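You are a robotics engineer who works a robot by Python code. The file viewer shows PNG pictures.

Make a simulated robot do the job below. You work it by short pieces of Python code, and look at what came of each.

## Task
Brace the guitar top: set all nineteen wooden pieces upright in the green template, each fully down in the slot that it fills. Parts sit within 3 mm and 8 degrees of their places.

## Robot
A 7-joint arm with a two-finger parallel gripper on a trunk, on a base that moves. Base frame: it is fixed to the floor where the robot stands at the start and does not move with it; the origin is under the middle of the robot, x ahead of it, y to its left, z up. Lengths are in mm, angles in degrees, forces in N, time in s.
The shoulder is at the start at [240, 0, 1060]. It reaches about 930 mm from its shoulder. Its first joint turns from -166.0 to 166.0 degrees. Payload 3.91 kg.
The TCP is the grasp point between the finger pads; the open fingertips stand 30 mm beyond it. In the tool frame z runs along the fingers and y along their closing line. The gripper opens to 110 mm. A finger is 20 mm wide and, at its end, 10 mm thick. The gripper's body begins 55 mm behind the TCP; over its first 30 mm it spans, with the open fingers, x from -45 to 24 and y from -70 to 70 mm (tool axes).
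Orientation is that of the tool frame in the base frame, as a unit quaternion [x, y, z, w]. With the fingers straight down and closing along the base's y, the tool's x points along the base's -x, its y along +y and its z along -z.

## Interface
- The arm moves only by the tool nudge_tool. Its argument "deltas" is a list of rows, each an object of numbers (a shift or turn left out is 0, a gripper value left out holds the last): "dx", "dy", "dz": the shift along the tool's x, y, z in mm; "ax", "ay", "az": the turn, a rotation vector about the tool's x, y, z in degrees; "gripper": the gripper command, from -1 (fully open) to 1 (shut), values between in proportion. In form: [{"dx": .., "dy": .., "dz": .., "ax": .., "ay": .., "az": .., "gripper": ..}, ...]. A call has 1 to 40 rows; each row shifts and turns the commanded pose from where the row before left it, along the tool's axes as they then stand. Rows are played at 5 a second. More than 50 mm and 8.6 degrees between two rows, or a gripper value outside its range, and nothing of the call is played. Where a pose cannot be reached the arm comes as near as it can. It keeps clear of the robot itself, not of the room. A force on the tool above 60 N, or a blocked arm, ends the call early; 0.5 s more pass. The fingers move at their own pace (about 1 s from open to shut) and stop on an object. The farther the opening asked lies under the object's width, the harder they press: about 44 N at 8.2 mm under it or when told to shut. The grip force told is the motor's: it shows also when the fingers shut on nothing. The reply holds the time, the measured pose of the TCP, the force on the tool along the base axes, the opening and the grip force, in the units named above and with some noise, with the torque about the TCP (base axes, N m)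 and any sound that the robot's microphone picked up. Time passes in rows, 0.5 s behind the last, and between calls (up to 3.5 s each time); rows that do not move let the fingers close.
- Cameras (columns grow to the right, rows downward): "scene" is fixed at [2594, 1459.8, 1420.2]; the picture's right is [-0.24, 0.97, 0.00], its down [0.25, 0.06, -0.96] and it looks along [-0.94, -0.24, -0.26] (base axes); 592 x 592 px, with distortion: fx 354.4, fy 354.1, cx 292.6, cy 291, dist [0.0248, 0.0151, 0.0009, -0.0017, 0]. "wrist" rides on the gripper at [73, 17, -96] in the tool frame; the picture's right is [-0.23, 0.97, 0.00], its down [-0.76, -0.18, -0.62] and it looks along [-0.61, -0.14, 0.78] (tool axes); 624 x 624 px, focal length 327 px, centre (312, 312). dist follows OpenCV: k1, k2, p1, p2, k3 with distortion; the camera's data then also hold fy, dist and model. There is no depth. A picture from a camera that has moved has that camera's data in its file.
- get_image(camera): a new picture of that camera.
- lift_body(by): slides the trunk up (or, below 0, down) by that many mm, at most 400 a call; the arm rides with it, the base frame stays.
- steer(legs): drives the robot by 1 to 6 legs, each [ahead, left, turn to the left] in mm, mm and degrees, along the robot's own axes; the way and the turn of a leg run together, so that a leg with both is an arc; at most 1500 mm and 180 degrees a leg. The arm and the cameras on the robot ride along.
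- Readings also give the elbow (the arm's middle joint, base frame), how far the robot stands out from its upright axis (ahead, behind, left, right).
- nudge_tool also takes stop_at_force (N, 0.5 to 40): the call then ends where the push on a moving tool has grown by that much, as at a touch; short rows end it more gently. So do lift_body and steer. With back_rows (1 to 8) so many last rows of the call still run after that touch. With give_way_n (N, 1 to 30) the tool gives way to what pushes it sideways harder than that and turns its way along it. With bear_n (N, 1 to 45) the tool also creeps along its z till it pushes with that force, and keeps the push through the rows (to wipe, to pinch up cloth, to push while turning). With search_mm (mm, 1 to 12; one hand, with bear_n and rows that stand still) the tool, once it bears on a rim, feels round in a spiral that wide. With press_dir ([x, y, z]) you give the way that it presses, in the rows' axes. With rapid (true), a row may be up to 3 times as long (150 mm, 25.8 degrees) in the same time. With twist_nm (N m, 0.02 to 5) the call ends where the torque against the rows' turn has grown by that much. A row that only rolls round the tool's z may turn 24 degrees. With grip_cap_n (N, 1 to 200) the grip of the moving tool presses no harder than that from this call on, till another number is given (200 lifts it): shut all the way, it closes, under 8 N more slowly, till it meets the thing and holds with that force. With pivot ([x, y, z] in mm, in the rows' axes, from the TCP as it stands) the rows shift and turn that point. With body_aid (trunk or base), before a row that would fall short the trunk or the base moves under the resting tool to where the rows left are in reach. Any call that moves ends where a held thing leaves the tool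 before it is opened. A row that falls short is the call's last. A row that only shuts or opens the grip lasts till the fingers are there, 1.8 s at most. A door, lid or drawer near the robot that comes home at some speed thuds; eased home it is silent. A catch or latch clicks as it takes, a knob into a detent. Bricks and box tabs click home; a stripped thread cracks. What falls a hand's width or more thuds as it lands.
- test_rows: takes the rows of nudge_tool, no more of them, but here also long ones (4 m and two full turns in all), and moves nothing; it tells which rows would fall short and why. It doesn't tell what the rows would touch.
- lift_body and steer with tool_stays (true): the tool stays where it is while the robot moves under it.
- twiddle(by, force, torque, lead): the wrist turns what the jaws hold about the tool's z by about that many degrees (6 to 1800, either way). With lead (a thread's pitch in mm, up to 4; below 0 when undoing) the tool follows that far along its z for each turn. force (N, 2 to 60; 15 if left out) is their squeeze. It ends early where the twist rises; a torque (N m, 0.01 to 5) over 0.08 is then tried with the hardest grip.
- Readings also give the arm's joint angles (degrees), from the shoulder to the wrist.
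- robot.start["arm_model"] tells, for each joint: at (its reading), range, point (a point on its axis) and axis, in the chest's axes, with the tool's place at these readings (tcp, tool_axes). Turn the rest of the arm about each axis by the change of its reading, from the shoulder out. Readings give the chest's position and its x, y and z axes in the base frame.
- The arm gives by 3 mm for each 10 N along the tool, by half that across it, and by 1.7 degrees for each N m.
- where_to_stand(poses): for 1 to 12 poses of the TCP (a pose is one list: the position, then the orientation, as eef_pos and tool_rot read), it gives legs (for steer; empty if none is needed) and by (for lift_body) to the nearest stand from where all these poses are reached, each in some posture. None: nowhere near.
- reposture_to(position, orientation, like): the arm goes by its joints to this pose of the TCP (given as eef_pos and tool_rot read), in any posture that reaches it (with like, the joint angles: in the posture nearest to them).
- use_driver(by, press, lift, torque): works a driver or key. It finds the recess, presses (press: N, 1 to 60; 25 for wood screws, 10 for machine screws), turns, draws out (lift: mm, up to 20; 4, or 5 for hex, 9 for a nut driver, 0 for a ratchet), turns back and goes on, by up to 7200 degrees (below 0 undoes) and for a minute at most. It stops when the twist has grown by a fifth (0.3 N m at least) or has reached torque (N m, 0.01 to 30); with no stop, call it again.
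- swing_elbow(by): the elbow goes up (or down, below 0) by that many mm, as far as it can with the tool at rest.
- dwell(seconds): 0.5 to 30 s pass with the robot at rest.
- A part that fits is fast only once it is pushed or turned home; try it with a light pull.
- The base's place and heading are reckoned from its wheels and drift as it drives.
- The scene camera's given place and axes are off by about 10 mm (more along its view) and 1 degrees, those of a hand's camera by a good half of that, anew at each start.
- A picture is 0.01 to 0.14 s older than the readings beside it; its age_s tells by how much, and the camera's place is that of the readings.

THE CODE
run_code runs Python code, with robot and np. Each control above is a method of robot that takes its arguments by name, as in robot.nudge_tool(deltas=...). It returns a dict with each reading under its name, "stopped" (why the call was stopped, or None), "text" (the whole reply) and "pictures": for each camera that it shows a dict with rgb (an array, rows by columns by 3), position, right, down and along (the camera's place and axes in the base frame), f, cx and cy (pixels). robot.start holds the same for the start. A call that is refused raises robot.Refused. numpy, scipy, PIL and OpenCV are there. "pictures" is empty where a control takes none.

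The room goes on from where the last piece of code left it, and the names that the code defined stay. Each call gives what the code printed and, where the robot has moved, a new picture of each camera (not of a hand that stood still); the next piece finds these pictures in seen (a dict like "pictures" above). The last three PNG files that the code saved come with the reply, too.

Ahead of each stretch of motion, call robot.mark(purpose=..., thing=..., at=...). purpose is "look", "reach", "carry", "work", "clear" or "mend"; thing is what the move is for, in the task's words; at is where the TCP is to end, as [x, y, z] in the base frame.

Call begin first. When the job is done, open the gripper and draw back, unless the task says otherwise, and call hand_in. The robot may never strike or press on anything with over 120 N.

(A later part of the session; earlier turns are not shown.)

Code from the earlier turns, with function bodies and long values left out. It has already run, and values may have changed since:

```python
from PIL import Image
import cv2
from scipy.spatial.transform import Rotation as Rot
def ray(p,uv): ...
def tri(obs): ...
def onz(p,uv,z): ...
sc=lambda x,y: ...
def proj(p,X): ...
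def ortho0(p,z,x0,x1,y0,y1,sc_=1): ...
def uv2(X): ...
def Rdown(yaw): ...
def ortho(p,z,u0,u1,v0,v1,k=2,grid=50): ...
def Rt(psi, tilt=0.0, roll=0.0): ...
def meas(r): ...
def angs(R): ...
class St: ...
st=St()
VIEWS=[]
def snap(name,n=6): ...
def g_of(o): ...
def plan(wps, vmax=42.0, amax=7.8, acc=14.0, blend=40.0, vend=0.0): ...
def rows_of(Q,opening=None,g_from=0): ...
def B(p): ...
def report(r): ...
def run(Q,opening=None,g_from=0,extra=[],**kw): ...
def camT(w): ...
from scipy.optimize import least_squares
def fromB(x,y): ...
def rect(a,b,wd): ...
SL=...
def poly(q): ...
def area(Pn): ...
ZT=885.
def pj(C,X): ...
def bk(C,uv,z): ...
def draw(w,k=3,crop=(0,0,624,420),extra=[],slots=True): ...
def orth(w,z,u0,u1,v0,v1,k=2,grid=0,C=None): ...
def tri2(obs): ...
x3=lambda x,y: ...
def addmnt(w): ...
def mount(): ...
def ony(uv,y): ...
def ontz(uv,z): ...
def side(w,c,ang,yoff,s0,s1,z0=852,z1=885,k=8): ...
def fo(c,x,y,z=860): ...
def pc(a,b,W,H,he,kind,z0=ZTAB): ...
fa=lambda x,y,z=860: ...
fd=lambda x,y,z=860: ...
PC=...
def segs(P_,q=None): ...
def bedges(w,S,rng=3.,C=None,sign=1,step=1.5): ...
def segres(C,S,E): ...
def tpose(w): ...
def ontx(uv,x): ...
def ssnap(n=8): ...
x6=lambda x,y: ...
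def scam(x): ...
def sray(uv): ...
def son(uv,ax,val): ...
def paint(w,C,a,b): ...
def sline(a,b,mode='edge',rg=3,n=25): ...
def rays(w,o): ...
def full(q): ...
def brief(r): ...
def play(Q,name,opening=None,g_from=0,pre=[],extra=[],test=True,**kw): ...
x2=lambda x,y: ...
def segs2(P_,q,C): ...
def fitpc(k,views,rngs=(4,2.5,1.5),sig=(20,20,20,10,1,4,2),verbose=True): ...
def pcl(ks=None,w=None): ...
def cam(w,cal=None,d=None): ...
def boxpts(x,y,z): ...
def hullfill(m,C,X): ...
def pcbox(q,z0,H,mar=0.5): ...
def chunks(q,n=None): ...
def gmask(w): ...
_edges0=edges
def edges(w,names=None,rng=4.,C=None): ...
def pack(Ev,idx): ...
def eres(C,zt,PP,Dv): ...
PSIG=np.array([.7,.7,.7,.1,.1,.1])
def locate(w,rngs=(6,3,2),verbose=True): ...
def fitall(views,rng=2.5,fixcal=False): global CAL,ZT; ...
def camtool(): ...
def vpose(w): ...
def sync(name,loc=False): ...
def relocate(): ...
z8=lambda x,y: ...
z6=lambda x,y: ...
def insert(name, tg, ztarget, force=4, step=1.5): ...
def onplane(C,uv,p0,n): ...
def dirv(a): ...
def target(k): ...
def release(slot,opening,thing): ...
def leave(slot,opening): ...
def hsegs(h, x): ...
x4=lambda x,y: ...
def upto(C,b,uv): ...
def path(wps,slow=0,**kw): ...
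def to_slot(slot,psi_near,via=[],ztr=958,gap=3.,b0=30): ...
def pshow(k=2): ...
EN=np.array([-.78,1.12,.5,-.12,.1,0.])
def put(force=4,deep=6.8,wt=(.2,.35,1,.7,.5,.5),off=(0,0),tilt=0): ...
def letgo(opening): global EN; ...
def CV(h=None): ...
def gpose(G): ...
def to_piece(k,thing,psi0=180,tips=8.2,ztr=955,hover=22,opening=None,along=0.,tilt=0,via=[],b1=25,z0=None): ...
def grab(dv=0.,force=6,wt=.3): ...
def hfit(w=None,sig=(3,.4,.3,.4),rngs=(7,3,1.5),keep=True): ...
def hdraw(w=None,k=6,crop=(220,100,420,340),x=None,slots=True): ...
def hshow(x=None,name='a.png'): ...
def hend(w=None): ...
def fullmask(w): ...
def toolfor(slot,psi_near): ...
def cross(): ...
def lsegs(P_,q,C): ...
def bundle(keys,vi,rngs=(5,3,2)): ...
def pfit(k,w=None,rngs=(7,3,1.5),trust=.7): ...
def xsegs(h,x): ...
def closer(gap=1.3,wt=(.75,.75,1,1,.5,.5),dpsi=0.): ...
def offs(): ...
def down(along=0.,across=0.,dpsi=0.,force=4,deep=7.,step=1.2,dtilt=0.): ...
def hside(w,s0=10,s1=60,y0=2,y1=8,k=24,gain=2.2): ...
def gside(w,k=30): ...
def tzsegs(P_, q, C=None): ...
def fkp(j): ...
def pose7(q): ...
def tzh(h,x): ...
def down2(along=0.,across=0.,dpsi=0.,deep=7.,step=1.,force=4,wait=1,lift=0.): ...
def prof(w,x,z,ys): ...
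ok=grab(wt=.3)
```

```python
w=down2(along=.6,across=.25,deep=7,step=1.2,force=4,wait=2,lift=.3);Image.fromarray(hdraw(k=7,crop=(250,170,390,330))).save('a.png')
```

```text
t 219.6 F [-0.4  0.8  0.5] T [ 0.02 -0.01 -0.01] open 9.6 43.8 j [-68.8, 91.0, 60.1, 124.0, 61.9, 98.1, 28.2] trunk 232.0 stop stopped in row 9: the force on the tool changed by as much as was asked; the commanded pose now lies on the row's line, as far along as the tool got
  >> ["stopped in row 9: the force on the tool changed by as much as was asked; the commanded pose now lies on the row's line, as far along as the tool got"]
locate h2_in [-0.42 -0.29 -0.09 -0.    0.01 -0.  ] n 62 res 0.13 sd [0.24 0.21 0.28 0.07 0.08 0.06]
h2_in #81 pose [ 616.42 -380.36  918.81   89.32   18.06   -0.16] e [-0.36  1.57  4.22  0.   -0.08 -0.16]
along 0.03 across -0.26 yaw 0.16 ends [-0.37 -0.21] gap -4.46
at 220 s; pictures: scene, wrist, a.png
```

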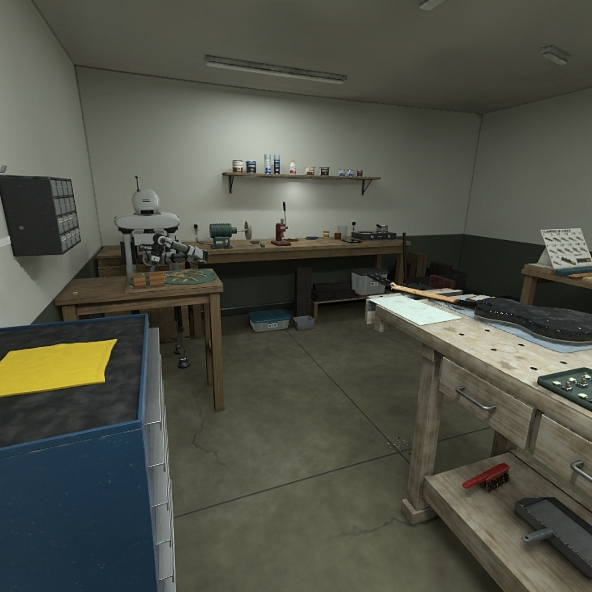

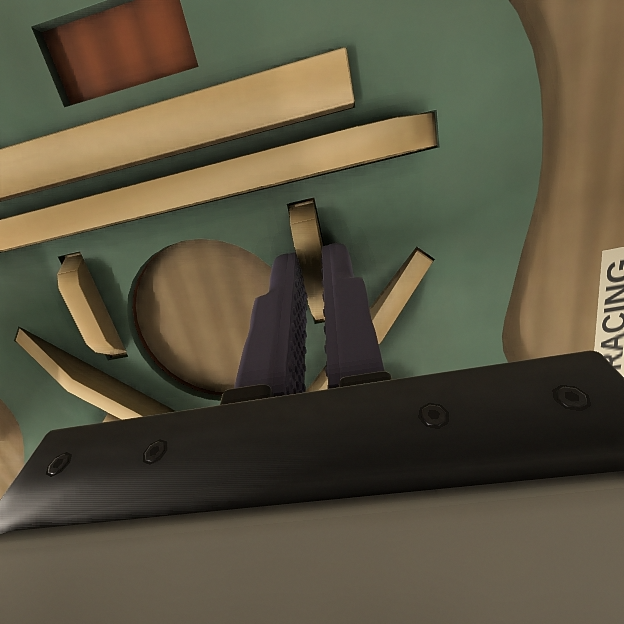

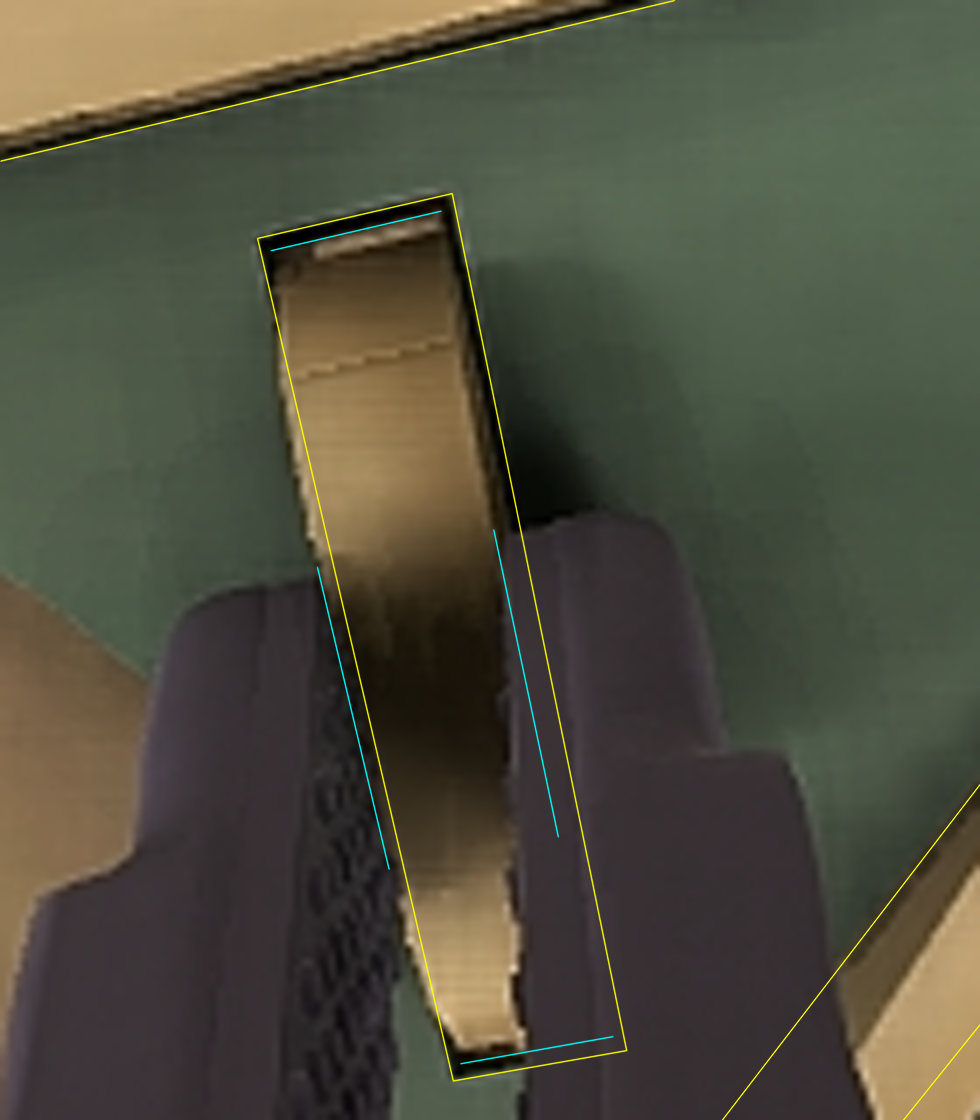

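```python
from scipy.spatial import cKDTree
def outline(q,n=60):
    Pn=poly(q);return np.vstack([np.linspace(Pn[i],Pn[(i+1)%4],n*6) for i in range(4)])
def fclear(slot,psi,W,op=6,along=0):
    t=SL[slot];R=Rt(psi);o={}
    pts=np.vstack([outline(np.array([along,sg*(W/2+(op/2+10)/2),0,20,op/2+10]),10) for sg in(1,-1)]);pts=R.apply(np.c_[pts,np.zeros(len(pts))])[:,:2]+t[:2]
    for k in SL:
        if k!=slot and k!='bridge':
            d=cKDTree(outline(SL[k])).query(pts)[0].min()
            if d<25:o[k]=round(d,1)
    return o
for s_ in('d1','d2'):
    for psi in(44,134,224): print(s_,psi,fclear(s_,psi,17.6))
print('neck',fclear('neck',179,25.7),'tail',fclear('tail',179,15.7))
print({k:v.round(1) for k,v in SL.items()})
fitpc('c1',[VIEWS[77],VIEWS[78]],sig=(20,20,20,.3,.3,1,1))
Image.fromarray(np.hstack([draw(VIEWS[i],8,(360,180,460,280),extra=pcl(['c1'],VIEWS[i])) for i in(77,78)])).save('a.png')
```

```text
d1 44 {'tail': np.float64(20.9), 't1': np.float64(16.3), 't2': np.float64(7.5)}
d1 134 {'tail': np.float64(21.0), 't1': np.float64(22.3), 't2': np.float64(19.2)}
d1 224 {'tail': np.float64(20.9), 't1': np.float64(16.3), 't2': np.float64(7.5)}
d2 44 {'t2': np.float64(9.1)}
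d2 134 {'t2': np.float64(20.8)}
d2 224 {'t2': np.float64(9.1)}
neck {'trans': np.float64(22.5), 'flat': np.float64(0.2)} tail {'d1': np.float64(17.6)}
{'tail': array([678.9, -18.3,  -0.9,  77.2,  17.2]), 'd1': array([678.1, -70.3, -45.9,  19.2,  19.2]), 'd2': array([ 676.7, -167.2,  -45.8,   19.3,   19.2]), 'X1': array([ 698.3, -257.6,   44.2,  366.3,   10.3]), 'X2': array([ 643.7, -248. ,  -45.9,  391.4,   10.3]), 'f1': array([ 812.6, -199.4,  -45.8,   64.7,    8.2]), 'f2': array([ 772. , -250.9,  -45.8,   83.2,    8. ]), 'f3': array([ 540.3, -194.9, -135.9,   65.4,    8.2]), 'f4': array([ 579.3, -247.7, -135.9,   83.5,    8.2]), 's1': array([ 755.8, -320.4,   44.2,   48.2,    8.4]), 's2': array([ 593.3, -318.1,  134.1,   48.8,    8.2]), 'h1': array([ 730.4, -392.2,  -90.8,   57.2,   12.2]), 'h2': array([ 616.4, -390.4,  -90.8,   57.3,   12.3]), 'trans': array([ 672.7, -434.3,   -0.9,  231.3,   13.3]), 'flat': array([ 672.4, -458.3,   -0.8,  171.2,   19.3]), 'neck': array([ 672. , -489.3,   -0.8,   59.3,   27.3]), 't1': array([ 593.8, -101.2,   44.1,  119.1,    8.3]), 't2': array([ 671.6, -123.3,   44.1,  198.4,    8.4]), 'bridge': array([ 625.3, -193.9,  643.4, -230.4,  708.1, -231.4,  727.3, -195.4])}
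c1 [ 833.96 -764.1    -6.63   17.69   17.53   13.02   11.  ] [35, 46] 0.18
at 220 s; pictures: a.png
```

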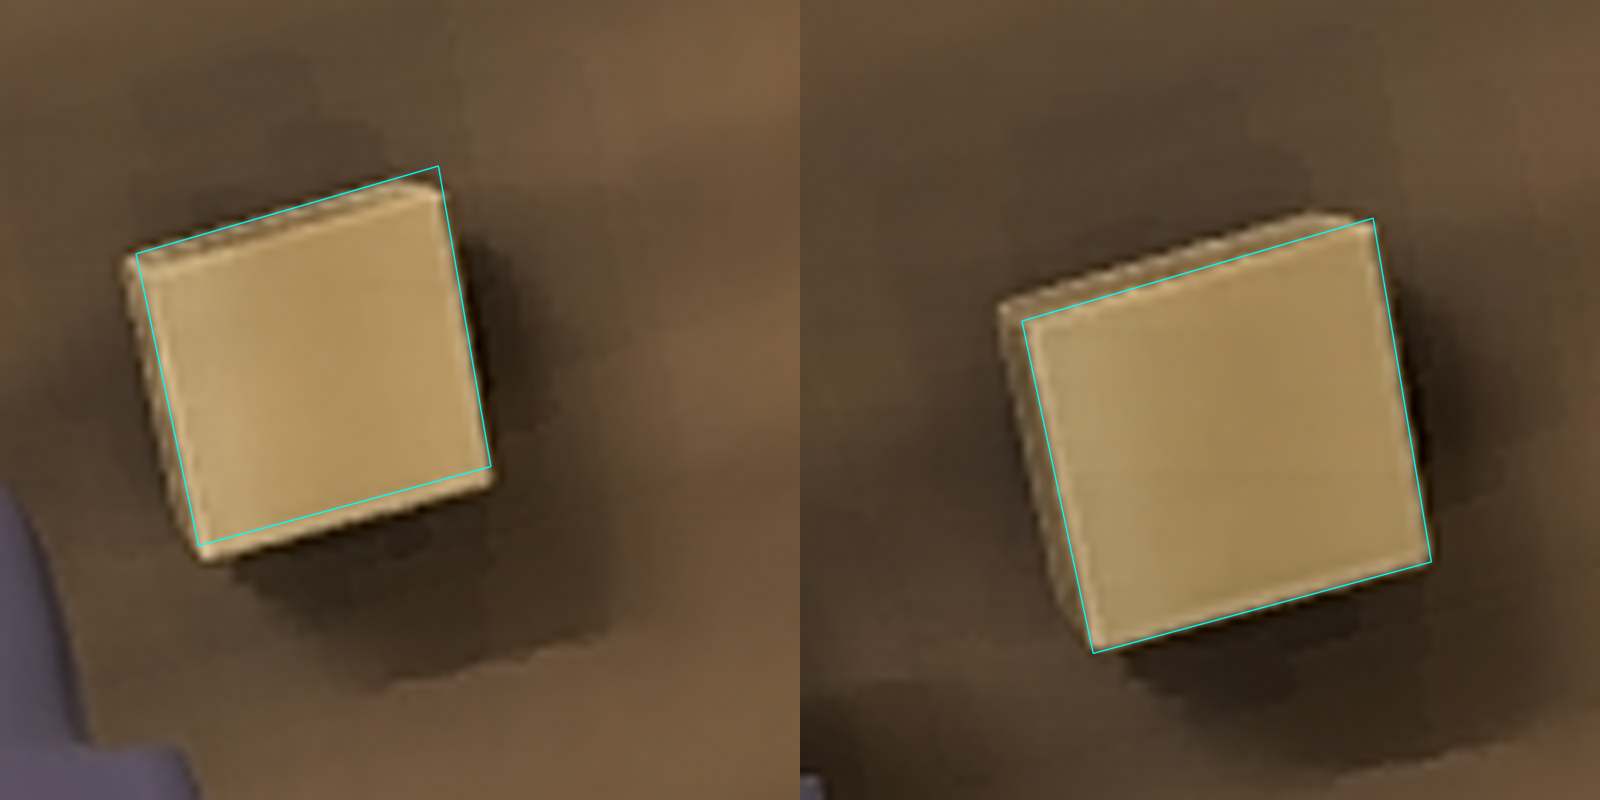

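```python
def rayhit(X,c,q,z0,z1,mar):
    R=Rot.from_euler('z',q[2],degrees=True).as_matrix();o=(X-np.r_[q[:2],0])@R;d=(c-X)@R
    lo=np.array([-q[3]/2-mar,-q[4]/2-mar,z0]);hi=np.array([q[3]/2+mar,q[4]/2+mar,z1]);d=np.where(abs(d)<1e-9,1e-9,d)
    t1=(lo-o)/d;t2=(hi-o)/d;tn=np.minimum(t1,t2).max(1);tf=np.maximum(t1,t2).min(1);return (tn<tf)&(tf>0)&(tn<1)
def edges2(w,rng=4.,C=None):
    C=C or cam(w);Ev=_edges0(w,None,rng,C)
    if not Ev: return Ev
    PPk={k:poly(SL[k]) for k in SL};X=bk(C,np.array([e[2:4] for e in Ev]),ZT)
    for j,e in enumerate(Ev):
        a,b=PPk[e[0]][e[1]],PPk[e[0]][(e[1]+1)%4];t=(b-a)/np.linalg.norm(b-a);X[j,:2]=a+((X[j,:2]-a)@t)*t
    bad=np.zeros(len(X),bool)
    for q,H in w.get('placed',[]):
        if H>6: bad|=rayhit(X,C[0],q,ZT-5,ZT-5+H,.1)
    h=w.get('held')
    if h:
        xp=vpose(w);ctr=xp[:2]+Rt(xp[3]).apply([h['dx'],h['dy'],0])[:2];zb=xp[2]-h['zb']
        bad|=rayhit(X,C[0],np.r_[ctr,xp[3]-h['dpsi'],h['L'],h['W']],zb,zb+h['H'],.3)
    return [e for e,b in zip(Ev,bad) if not b]
def locate2(w,rngs=(5,2.5,2),verbose=True,d0=None):
    keys=list(SL);idx={k:i for i,k in enumerate(keys)};PP=np.array([poly(SL[k]) for k in keys]);d=np.zeros(6) if d0 is None else d0;w['d']=d
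    for rg in rngs:
        Ev=edges2(w,rng=rg);Dv=pack(Ev,idx)
        if len(Dv[0])<20: print('too few edges');return
        sol=least_squares(lambda d:np.r_[eres(cam(w,d=d),ZT,PP,Dv),d/PSIG*.8],d,loss='soft_l1',f_scale=.25);d=sol.x;w['d']=d
    J=sol.jac;sd=np.sqrt(np.diag(np.linalg.inv(J.T@J)))*.6;w['Ev']=Ev
    if verbose: print('locate2',w['name'],d.round(2),'n',len(Dv[0]),'res',round(float(np.median(abs(sol.fun[:-6]))*1.48),2),'sd',sd.round(2))
for i in (54,56,64,66,71,75,76,79,81):
    w_=dict(VIEWS[i]);a=vpose(w_);locate2(w_);print('   diff',(vpose(w_)-a).round(2))
w_=dict(VIEWS[64]);locate2(w_);im=draw(w_,2,slots=False)
for e in w_['Ev']: cv2.circle(im,(int(e[2]*2+1),int(e[3]*2+1)),2,(255,0,255),-1)
Image.fromarray(im).save('a.png')
```

```text
locate2 X1_hov2 [ 0.23 -0.44  0.26 -0.11  0.2   0.08] n 266 res 0.37 sd [0.28 0.21 0.19 0.07 0.1  0.04]
   diff [ 0.03 -0.25  0.66  0.11  0.18 -0.06]
locate2 X1_in2 [-0.09 -0.8   1.4  -0.02  0.2   0.1 ] n 248 res 0.32 sd [0.2  0.17 0.17 0.06 0.08 0.03]
   diff [ 0.07 -0.35  0.6   0.09  0.16 -0.11]
locate2 bridge_hov [-0.44  0.46  0.74 -0.22  0.06  0.02] n 235 res 0.25 sd [0.3  0.15 0.28 0.05 0.12 0.02]
   diff [ 0.02  0.09  0.77  0.03 -0.03 -0.22]
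locate2 bridge_in [ 0.7   0.81  0.12 -0.21  0.12  0.04] n 237 res 0.26 sd [0.23 0.15 0.19 0.04 0.1  0.02]
   diff [ 0.17  0.02  0.77  0.05 -0.13 -0.22]
locate2 flat_in [ 0.25  0.04 -0.07  0.25  0.06 -0.02] n 267 res 0.2 sd [0.16 0.15 0.11 0.06 0.06 0.03]
   diff [-0.02 -0.06 -0.06  0.01 -0.03  0.14]
locate2 trans_hov [ 1.51 -0.27  0.46  0.07 -0.04 -0.11] n 269 res 0.37 sd [0.18 0.12 0.17 0.03 0.07 0.03]
   diff [ 0.08  0.08  0.24 -0.07  0.04  0.06]
locate2 trans_in [ 0.01 -0.08  0.22  0.02 -0.02 -0.02] n 275 res 0.38 sd [0.14 0.11 0.13 0.04 0.06 0.03]
   diff [ 0.04  0.13  0.19 -0.03  0.03  0.02]
locate2 h2_hov [-0.49 -0.18  0.19  0.19  0.   -0.11] n 370 res 0.3 sd [0.19 0.17 0.14 0.06 0.06 0.02]
   diff [ 0.26 -0.15  0.17 -0.1  -0.18  0.  ]
locate2 h2_in [ 0.02 -0.64  0.28  0.19  0.12 -0.14] n 342 res 0.31 sd [0.27 0.19 0.18 0.07 0.09 0.03]
   diff [ 0.33 -0.02  0.47 -0.13 -0.19 -0.11]
locate2 bridge_hov [-0.44  0.46  0.74 -0.22  0.06  0.02] n 235 res 0.25 sd [0.3  0.15 0.28 0.05 0.12 0.02]
at 220 s; pictures: a.png
```

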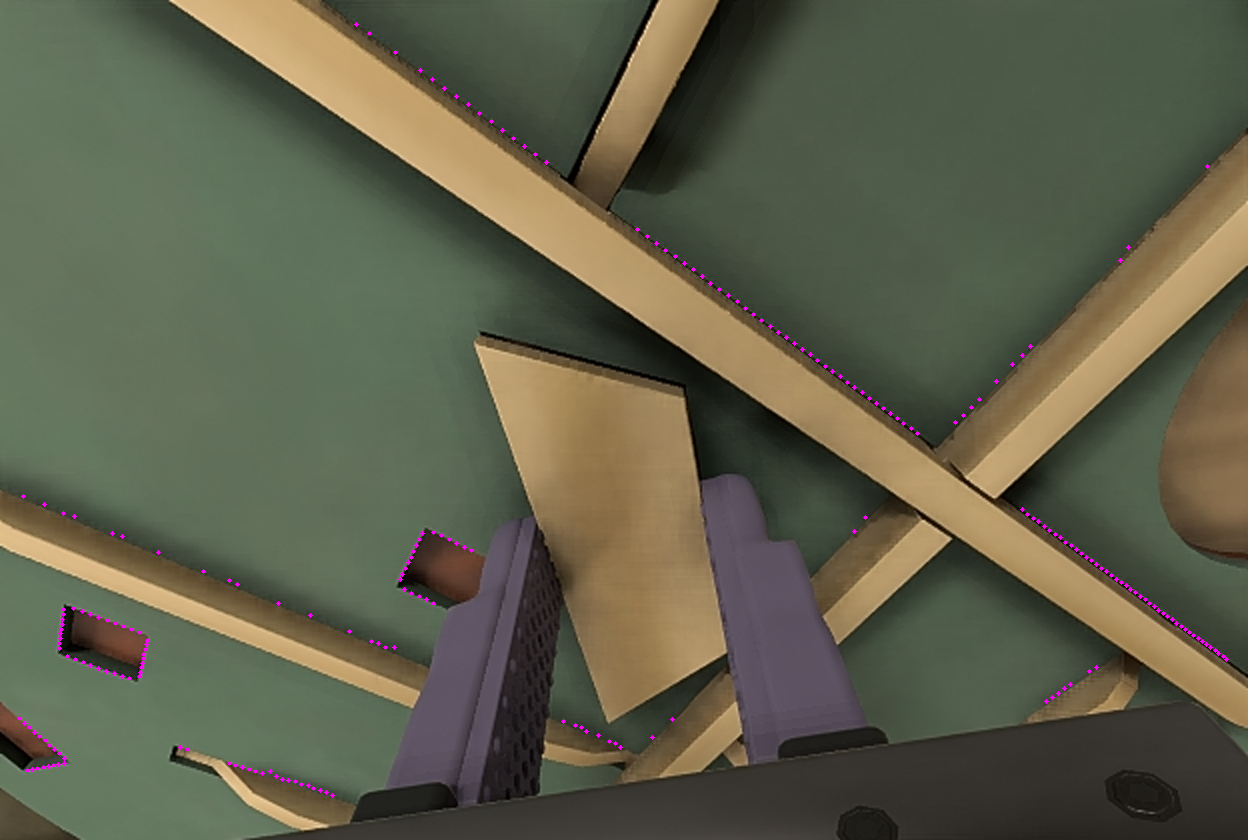

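```python
keys=list(SL);idx={k:i for i,k in enumerate(keys)};PP=np.array([poly(SL[k]) for k in keys]);SG=np.array([np.sign(area(p)) for p in PP])
for i in (54,56,64,66,71,75,76,79,81):
    w_=VIEWS[i];Ev=edges2(w_,2.5);Dv=pack(Ev,idx);rs=eres(cam(w_),ZT,PP,Dv)*SG[Dv[0]];f=np.array([e[0] in w_['filled'] for e in Ev]);print(i,np.median(rs[f]).round(2),np.median(rs[~f]).round(2))
def locate2(w,rngs=(5,2.5,2),verbose=True,bias=.5):
    d=np.zeros(6);w['d']=d
    for rg in rngs:
        Ev=edges2(w,rng=rg);Dv=pack(Ev,idx)
        if len(Dv[0])<20: print('too few edges');return
        f=np.array([e[0] in w['filled'] for e in Ev]);wt=np.where(f,.55,1.)
        sol=least_squares(lambda d:np.r_[(eres(cam(w,d=d),ZT,PP,Dv)*SG[Dv[0]]-bias*f)*wt,d/PSIG*.8],d,loss='soft_l1',f_scale=.25);d=sol.x;w['d']=d
    J=sol.jac;sd=np.sqrt(np.diag(np.linalg.inv(J.T@J)))*.6;w['Ev']=Ev
    if verbose: print('locate2',w['name'],d.round(2),'n',len(f),'empty',int((~f).sum()),'res',round(float(np.median(abs(sol.fun[:-6]))*1.48),2),'sd',sd.round(2))
for i in (54,56,64,66,71,75,76,79,81):
    w_=dict(VIEWS[i]);a=vpose(w_);locate2(w_,verbose=False);print('   diff',(vpose(w_)-a).round(2))
locate1=locate;locate=locate2
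del PC['hb'];letgo(16.5);EN[:2]=[-.95,.7]
PC['c1']['q']=np.array([833.,-764.,-6.7,17.7,17.6,12.,12.])
w=to_piece('c1','cleat',psi0=180,tips=6.2,ztr=950,hover=22,opening=29,tilt=18)
print(st.r['elbow']);print(pfit('c1'),st.e.round(2));pshow()
```

```text
54 0.72 0.02
56 0.42 -0.03
64 0.14 0.06
66 -0.07 0.08
71 0.21 0.03
75 0.61 0.05
76 0.43 0.03
79 0.31 -0.0
81 0.29 -0.0
   diff [-0.05 -0.13  0.24 -0.01  0.04 -0.  ]
   diff [ 0.05 -0.3   0.37  0.03  0.09 -0.09]
   diff [ 0.12 -0.06  0.44  0.03 -0.   -0.11]
   diff [ 0.21 -0.12  0.44  0.05 -0.02 -0.1 ]
   diff [ 0.05  0.06 -0.04  0.01 -0.09 -0.03]
   diff [ 0.19  0.02  0.12 -0.06 -0.02  0.  ]
   diff [ 0.15  0.12  0.11  0.01 -0.02 -0.05]
   diff [ 0.19  0.15 -0.14 -0.09  0.06  0.  ]
   diff [ 0.22  0.24 -0.01 -0.12  0.07 -0.03]
t 220.4 F [ 0.  -0.1  1. ] T [0. 0. 0.] open 16.6 0.2 j [-68.8, 91.0, 60.1, 124.1, 61.9, 98.1, 28.2] trunk 232.0 stop None
  >> ['mean force: [-0.07, -0.03, 0.06]']
EN [-0.76  1.04  1.1  -0.22  0.1   0.  ]
t 224.1 F [ 0.3  0.4 -0.6] T [-0.01 -0.01  0.03] open 28.5 0.1 j [4.0, 108.3, 88.8, 63.4, 89.8, 90.7, -61.5] trunk 232.0 stop None
c1_hov #82 pose [ 821.95 -762.65  918.44  173.5    17.81    0.04] e [-2.75  1.35  2.11 -0.02 -0.09  0.04]
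[ 833.  -764.    -6.7   17.7   17.6   12.    12. ]
[744.5, -1.6, 1048.6]
c1 [ 833.17 -762.25   -6.51   19.07   17.5    12.01   12.  ] [45] 0.14
fit-map [0.17 1.75 0.19]
True [-2.75  1.35  2.11 -0.02 -0.09  0.04]
at 224 s; pictures: scene, wrist, a.png
```

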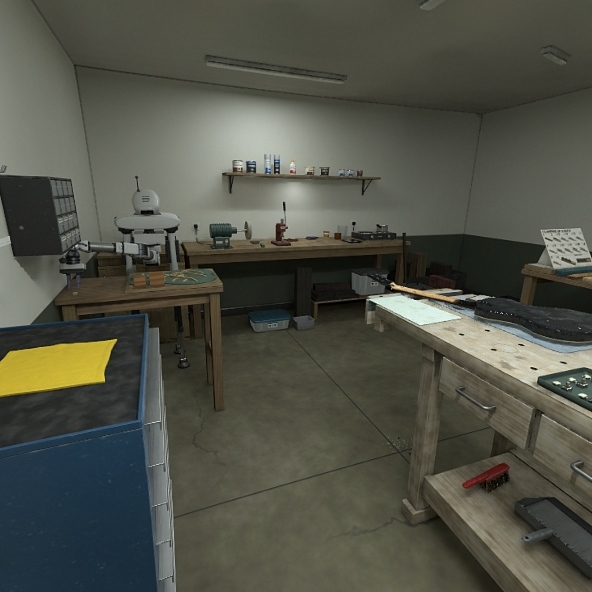

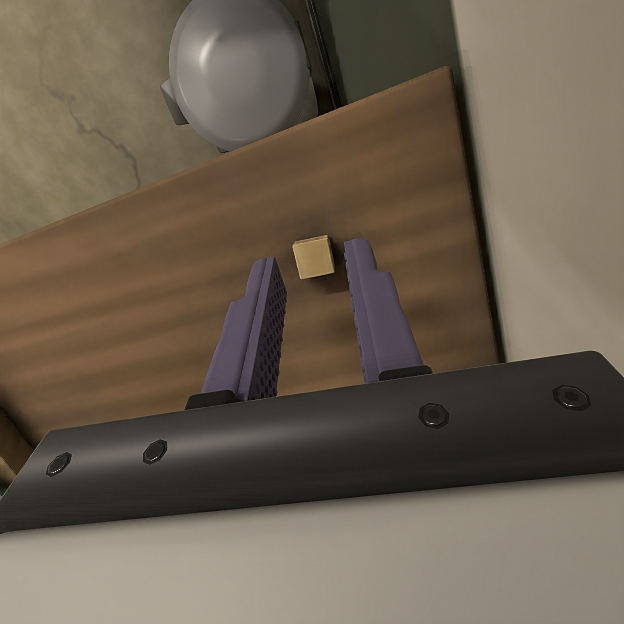

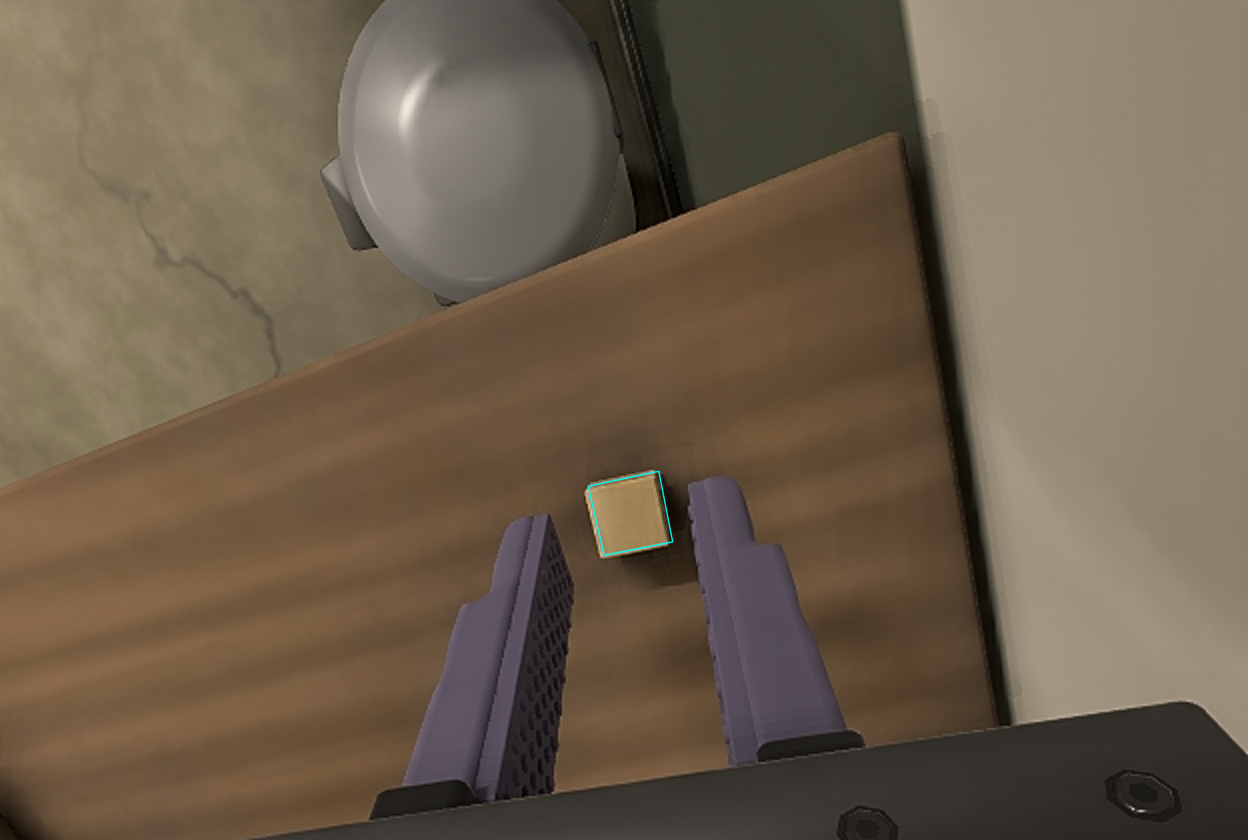

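```python
PC['c1']['q'][0]=832.8
ok=grab(wt=.5);print(ok,st.x.round(2))
def chs(h,x):
    S=hsegs(h,x);F=S[0].copy();F[:2,2]+=h['H'];return np.array([S[0],S[1],S[2],S[3],F])
if ok:
    st.held['tilt']=st.x[4];hend();Image.fromarray(np.hstack([hdraw(k=10,crop=(270,220,360,310)),draw(st.w,10,(270,220,360,310))])).save('a.png')
```

```text
t 226.1 F [-0.   0.5 -0.1] T [-0.02  0.01  0.02] open 16.6 44.7 j [3.4, 106.7, 89.8, 65.2, 90.8, 89.0, -62.5] trunk 232.0 stop None
  >> ['mean force: [0.0, -0.24, 0.37]']
c1_grip #83 pose [ 824.91 -763.46  896.43  173.33   17.84    0.11] e [-0.49  0.34  2.62 -0.15 -0.15  0.13]
zb 38.33
True [ 824.91 -763.46  896.43  173.33   17.84    0.11]
end profile (0 at index 10; face spans 1.83 mm) [116 118 119 121 122 122 125 137 150 150 137 128 124 122 125 124 102  71  61  63  65]
at 226 s; pictures: scene, wrist, a.png
```

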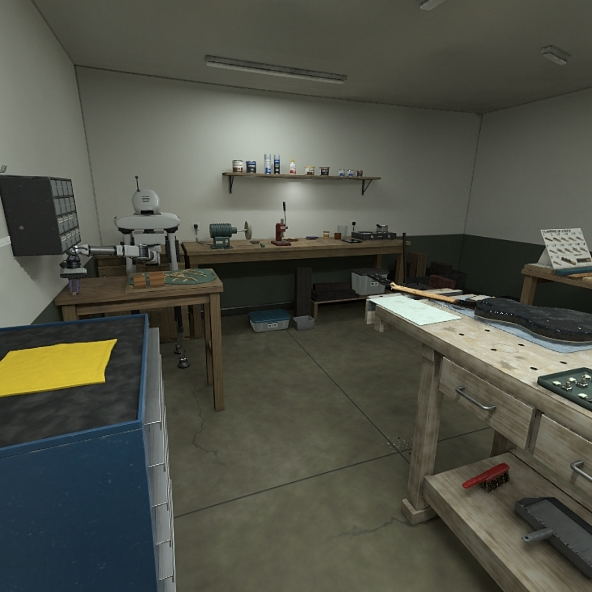

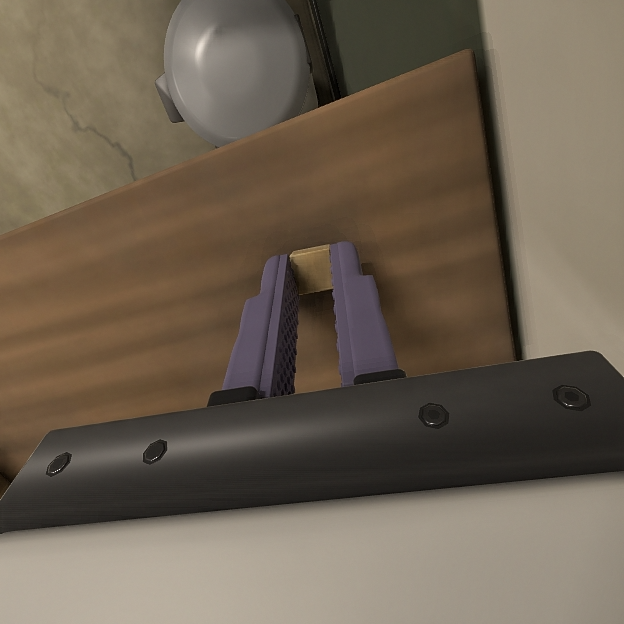

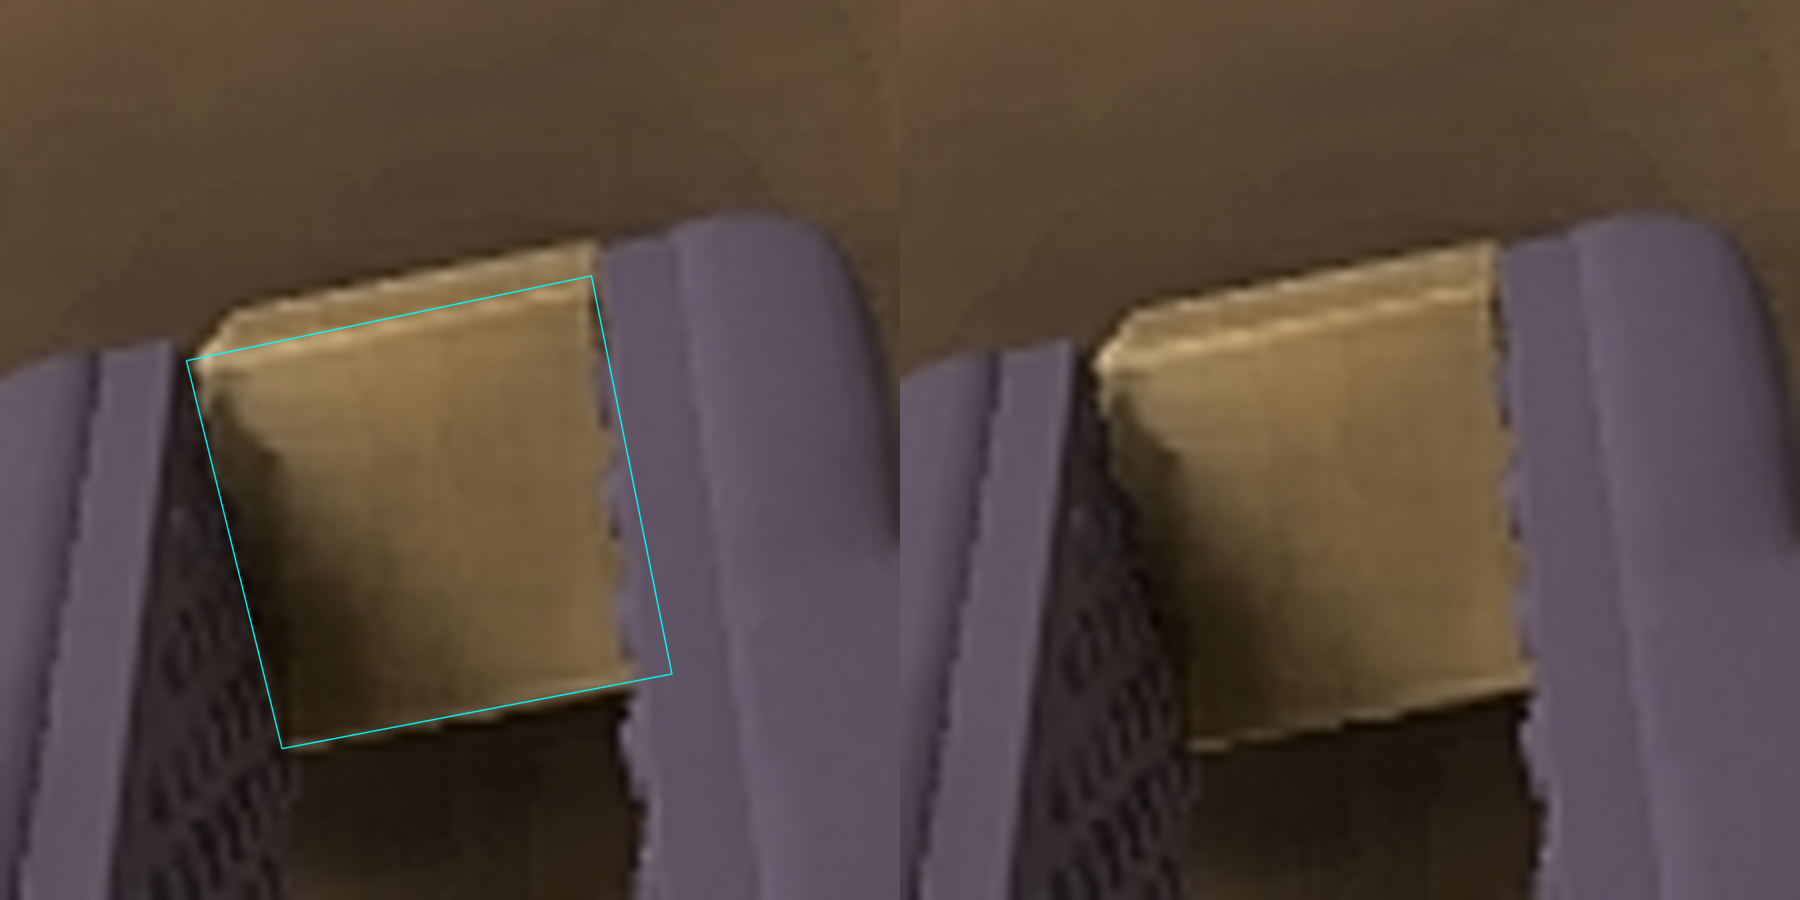

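```python
st.held['dx']-=.3;st.held['L']=17.75;st.held['W']=17.75;print(st.held['dx'])
to_slot('d1',134,ztr=952,gap=2.6,b0=24);hend();offs();Image.fromarray(hdraw(k=10,crop=(270,220,360,310))).save('a.png')
```

```text
8.970509831248421
t 231.4 F [ 1.1  0.2 -0.1] T [0.03 0.02 0.03] open 16.6 43.3 j [-90.7, 94.8, 67.1, 94.2, 71.8, 98.3, 36.5] trunk 232.0 stop None
locate2 d1_hov [-1.34  1.41 -0.29 -0.23 -0.12  0.02] n 304 empty 92 res 0.24 sd [0.39 0.37 0.1  0.11 0.14 0.03]
d1_hov #84 pose [672.17 -63.4  924.35 134.26  18.09   0.01] e [-0.32  1.47  1.45 -0.01  0.35  0.01]
wanted [671.55 -64.17 923.99 134.05  17.84   0.  ]
end profile (0 at index 10; face spans 1.85 mm) [104 106 107 109 112 115 118 121 126 134 135 119 106 103 103 107 108  85  41  16  21]
along -0.12 across -0.99 yaw 0.21 ends [-1.05 -0.99] gap 2.95
at 231 s; pictures: scene, wrist, a.png
```

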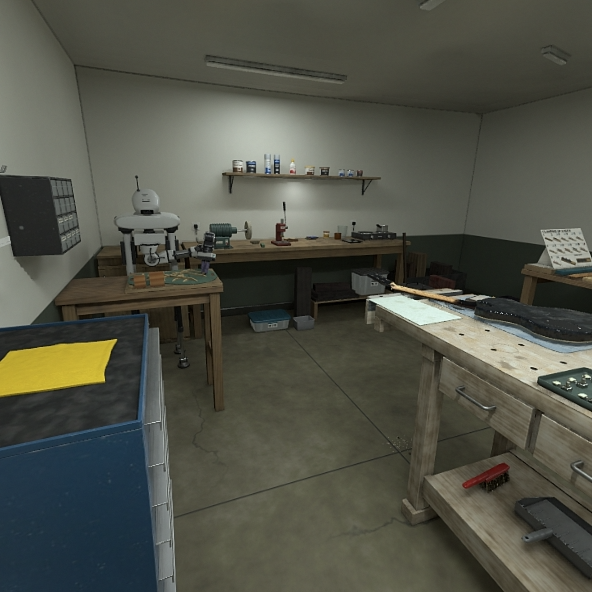

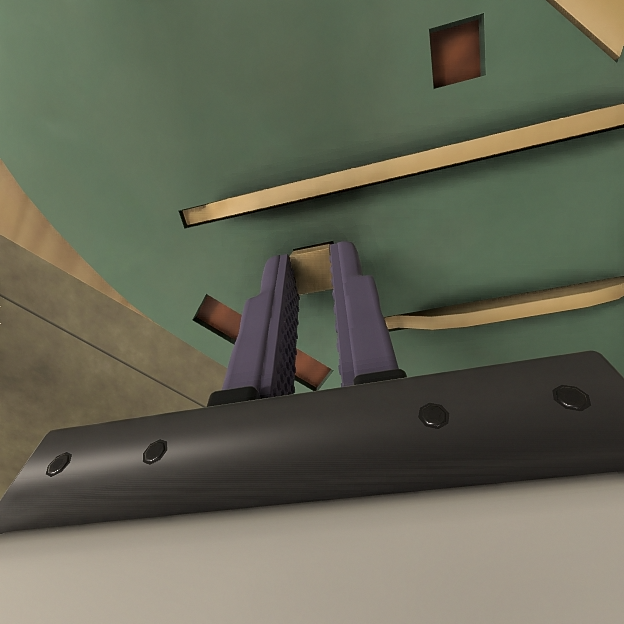

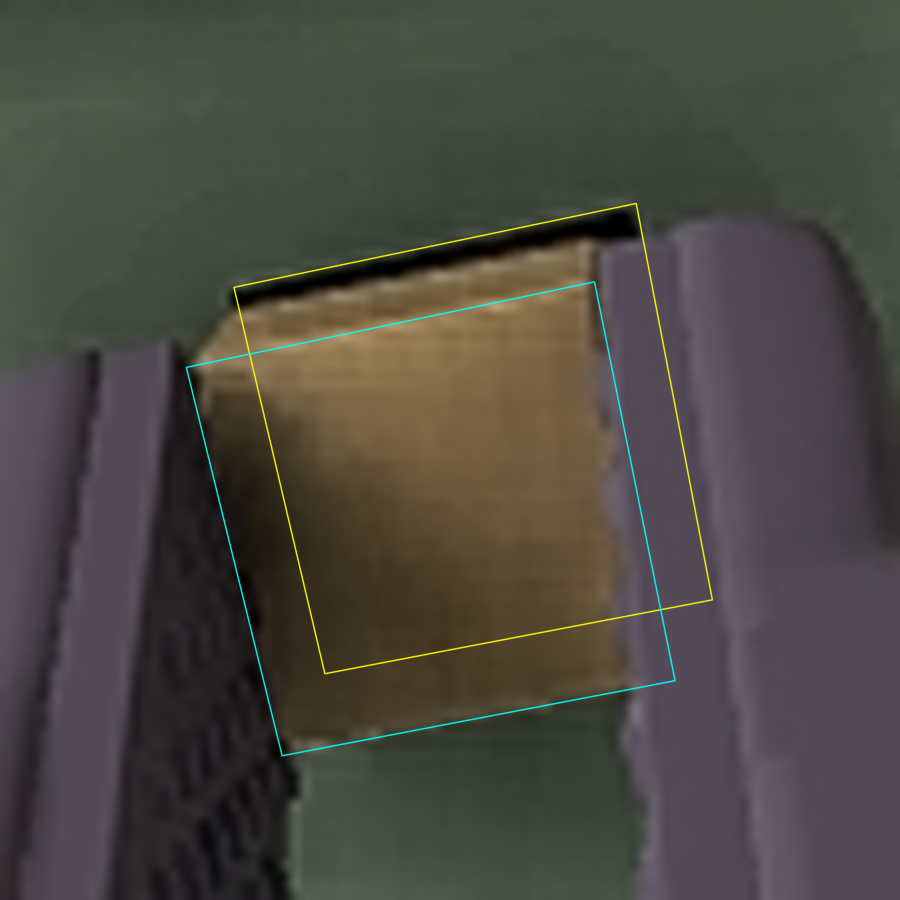

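```python
w=down2(along=.05,across=.78,dpsi=-.1,deep=6.5,step=1.2,force=4,wait=1);Image.fromarray(hdraw(k=10,crop=(270,220,360,310))).save('a.png')
```

```text
t 234.0 F [ 0.7 -0.1  0.3] T [-0.   -0.04  0.02] open 16.6 43.8 j [-91.0, 94.1, 67.6, 94.8, 72.3, 97.9, 36.9] trunk 232.0 stop stopped in row 9: the force on the tool changed by as much as was asked; the commanded pose now lies on the row's line, as far along as the tool got
  >> ["stopped in row 9: the force on the tool changed by as much as was asked; the commanded pose now lies on the row's line, as far along as the tool got"]
locate2 d1_in [-0.97  1.49 -0.24 -0.1  -0.12  0.02] n 272 empty 81 res 0.23 sd [0.37 0.38 0.1  0.12 0.15 0.03]
d1_in #85 pose [671.11 -63.84 916.97 133.8   18.     0.07] e [-0.86  1.61  3.52 -0.38  0.26  0.07]
along -0.54 across 0.08 yaw -0.26 ends [0.16 0.08] gap -4.43
at 234 s; pictures: scene, wrist, a.png
```

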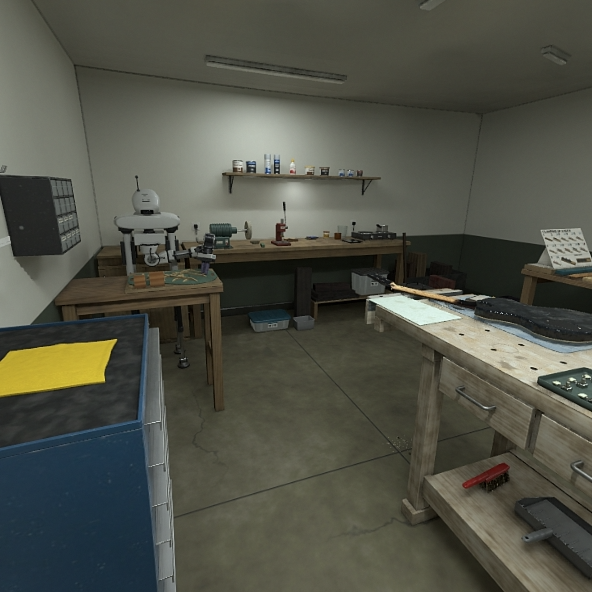

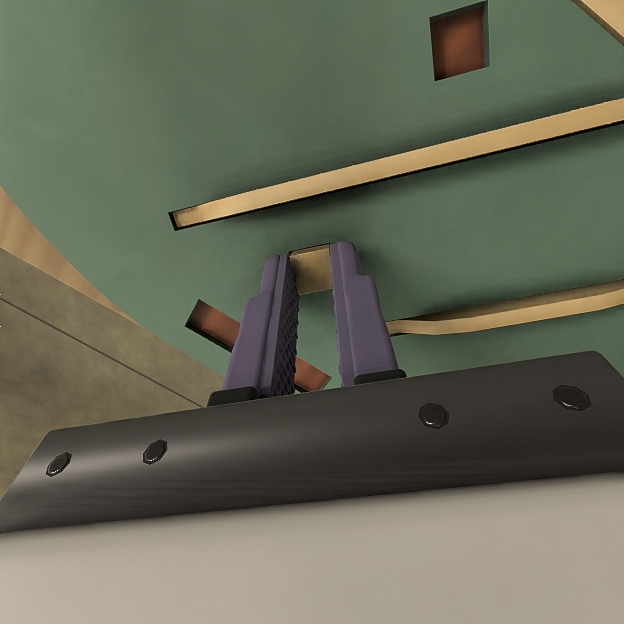

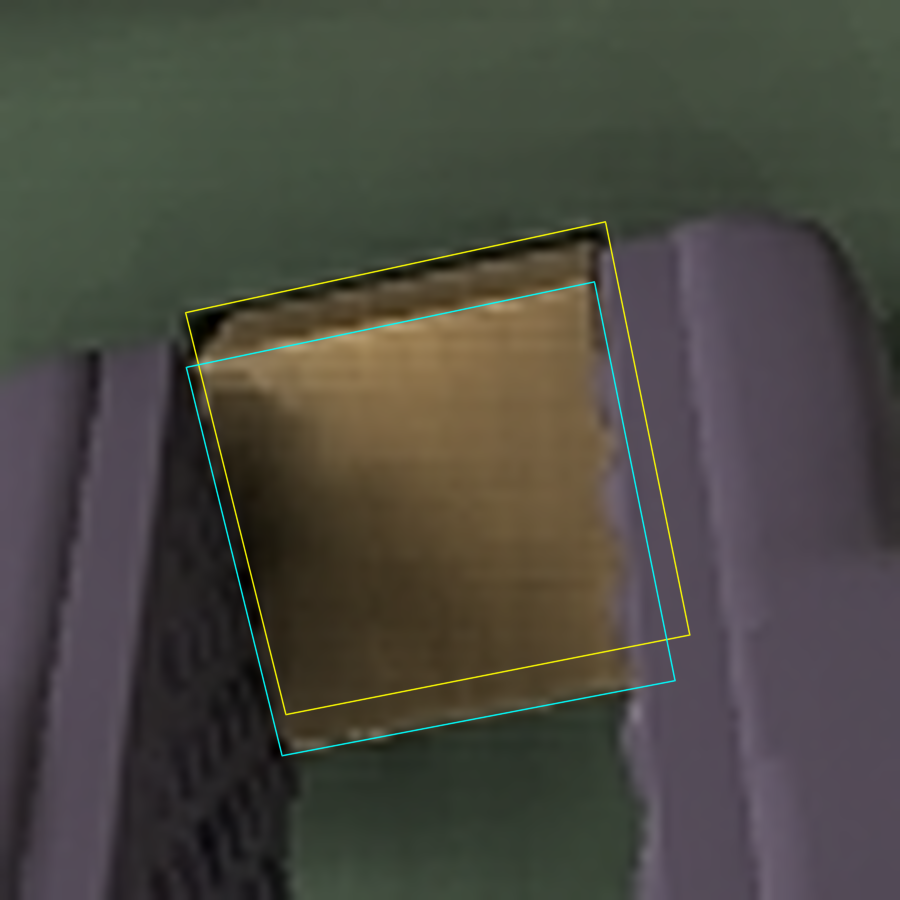

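```python
del PC['c1'];letgo(23.5);EN[:2]=[-.9,.8];EN[2]=1.3
PC['c2']['q'][3:]=[17.75,17.75,12,12]
w=to_piece('c2','cleat',psi0=90,tips=7.3,ztr=950,hover=22,opening=27,via=[(765,-500,950,95.25,0,0)],b1=14)
print(st.r['elbow']);locate(w);st.x=vpose(w);st.e=st.x-np.r_[st.p,st.a];print(pfit('c2'),st.e.round(2));pshow()
```

```text
t 234.7 F [ 0.  -0.5 -0.3] T [ 0.02  0.01 -0.02] open 23.8 0.0 j [-91.0, 94.1, 67.6, 94.8, 72.2, 97.9, 36.9] trunk 232.0 stop None
  >> ['mean force: [-0.53, 0.29, 0.06]']
EN [-0.91  1.11  1.1  -0.22  0.1   0.  ]
t 238.5 F [-0.4 -0.8  0.3] T [ 0.04 -0.01 -0.04] open 26.8 0.1 j [-26.3, 109.0, 83.8, 70.6, 73.9, 102.1, 37.3] trunk 232.0 stop None
c2_hov #86 pose [ 847.71 -494.5   932.86   95.19   -0.17   -0.06] e [-0.56 -0.13 -0.64 -0.28 -0.07 -0.06]
[ 847.75 -493.54    5.25   17.75   17.75   12.     12.  ]
[626.5, 138.6, 1055.8]
locate2 c2_hov [-0.7   0.18  1.98  0.02  0.02  0.  ] n 88 empty 0 res 0.11 sd [0.48 0.52 0.78 0.09 0.1  0.07]
c2 [ 847.65 -494.25    4.76   17.97   17.79   12.04   12.  ] [43] 0.28
fit-map [-0.1  -0.72 -0.48]
True [-1.3   0.08  1.36 -0.28 -0.09 -0.08]
at 239 s; pictures: scene, wrist, a.png
```

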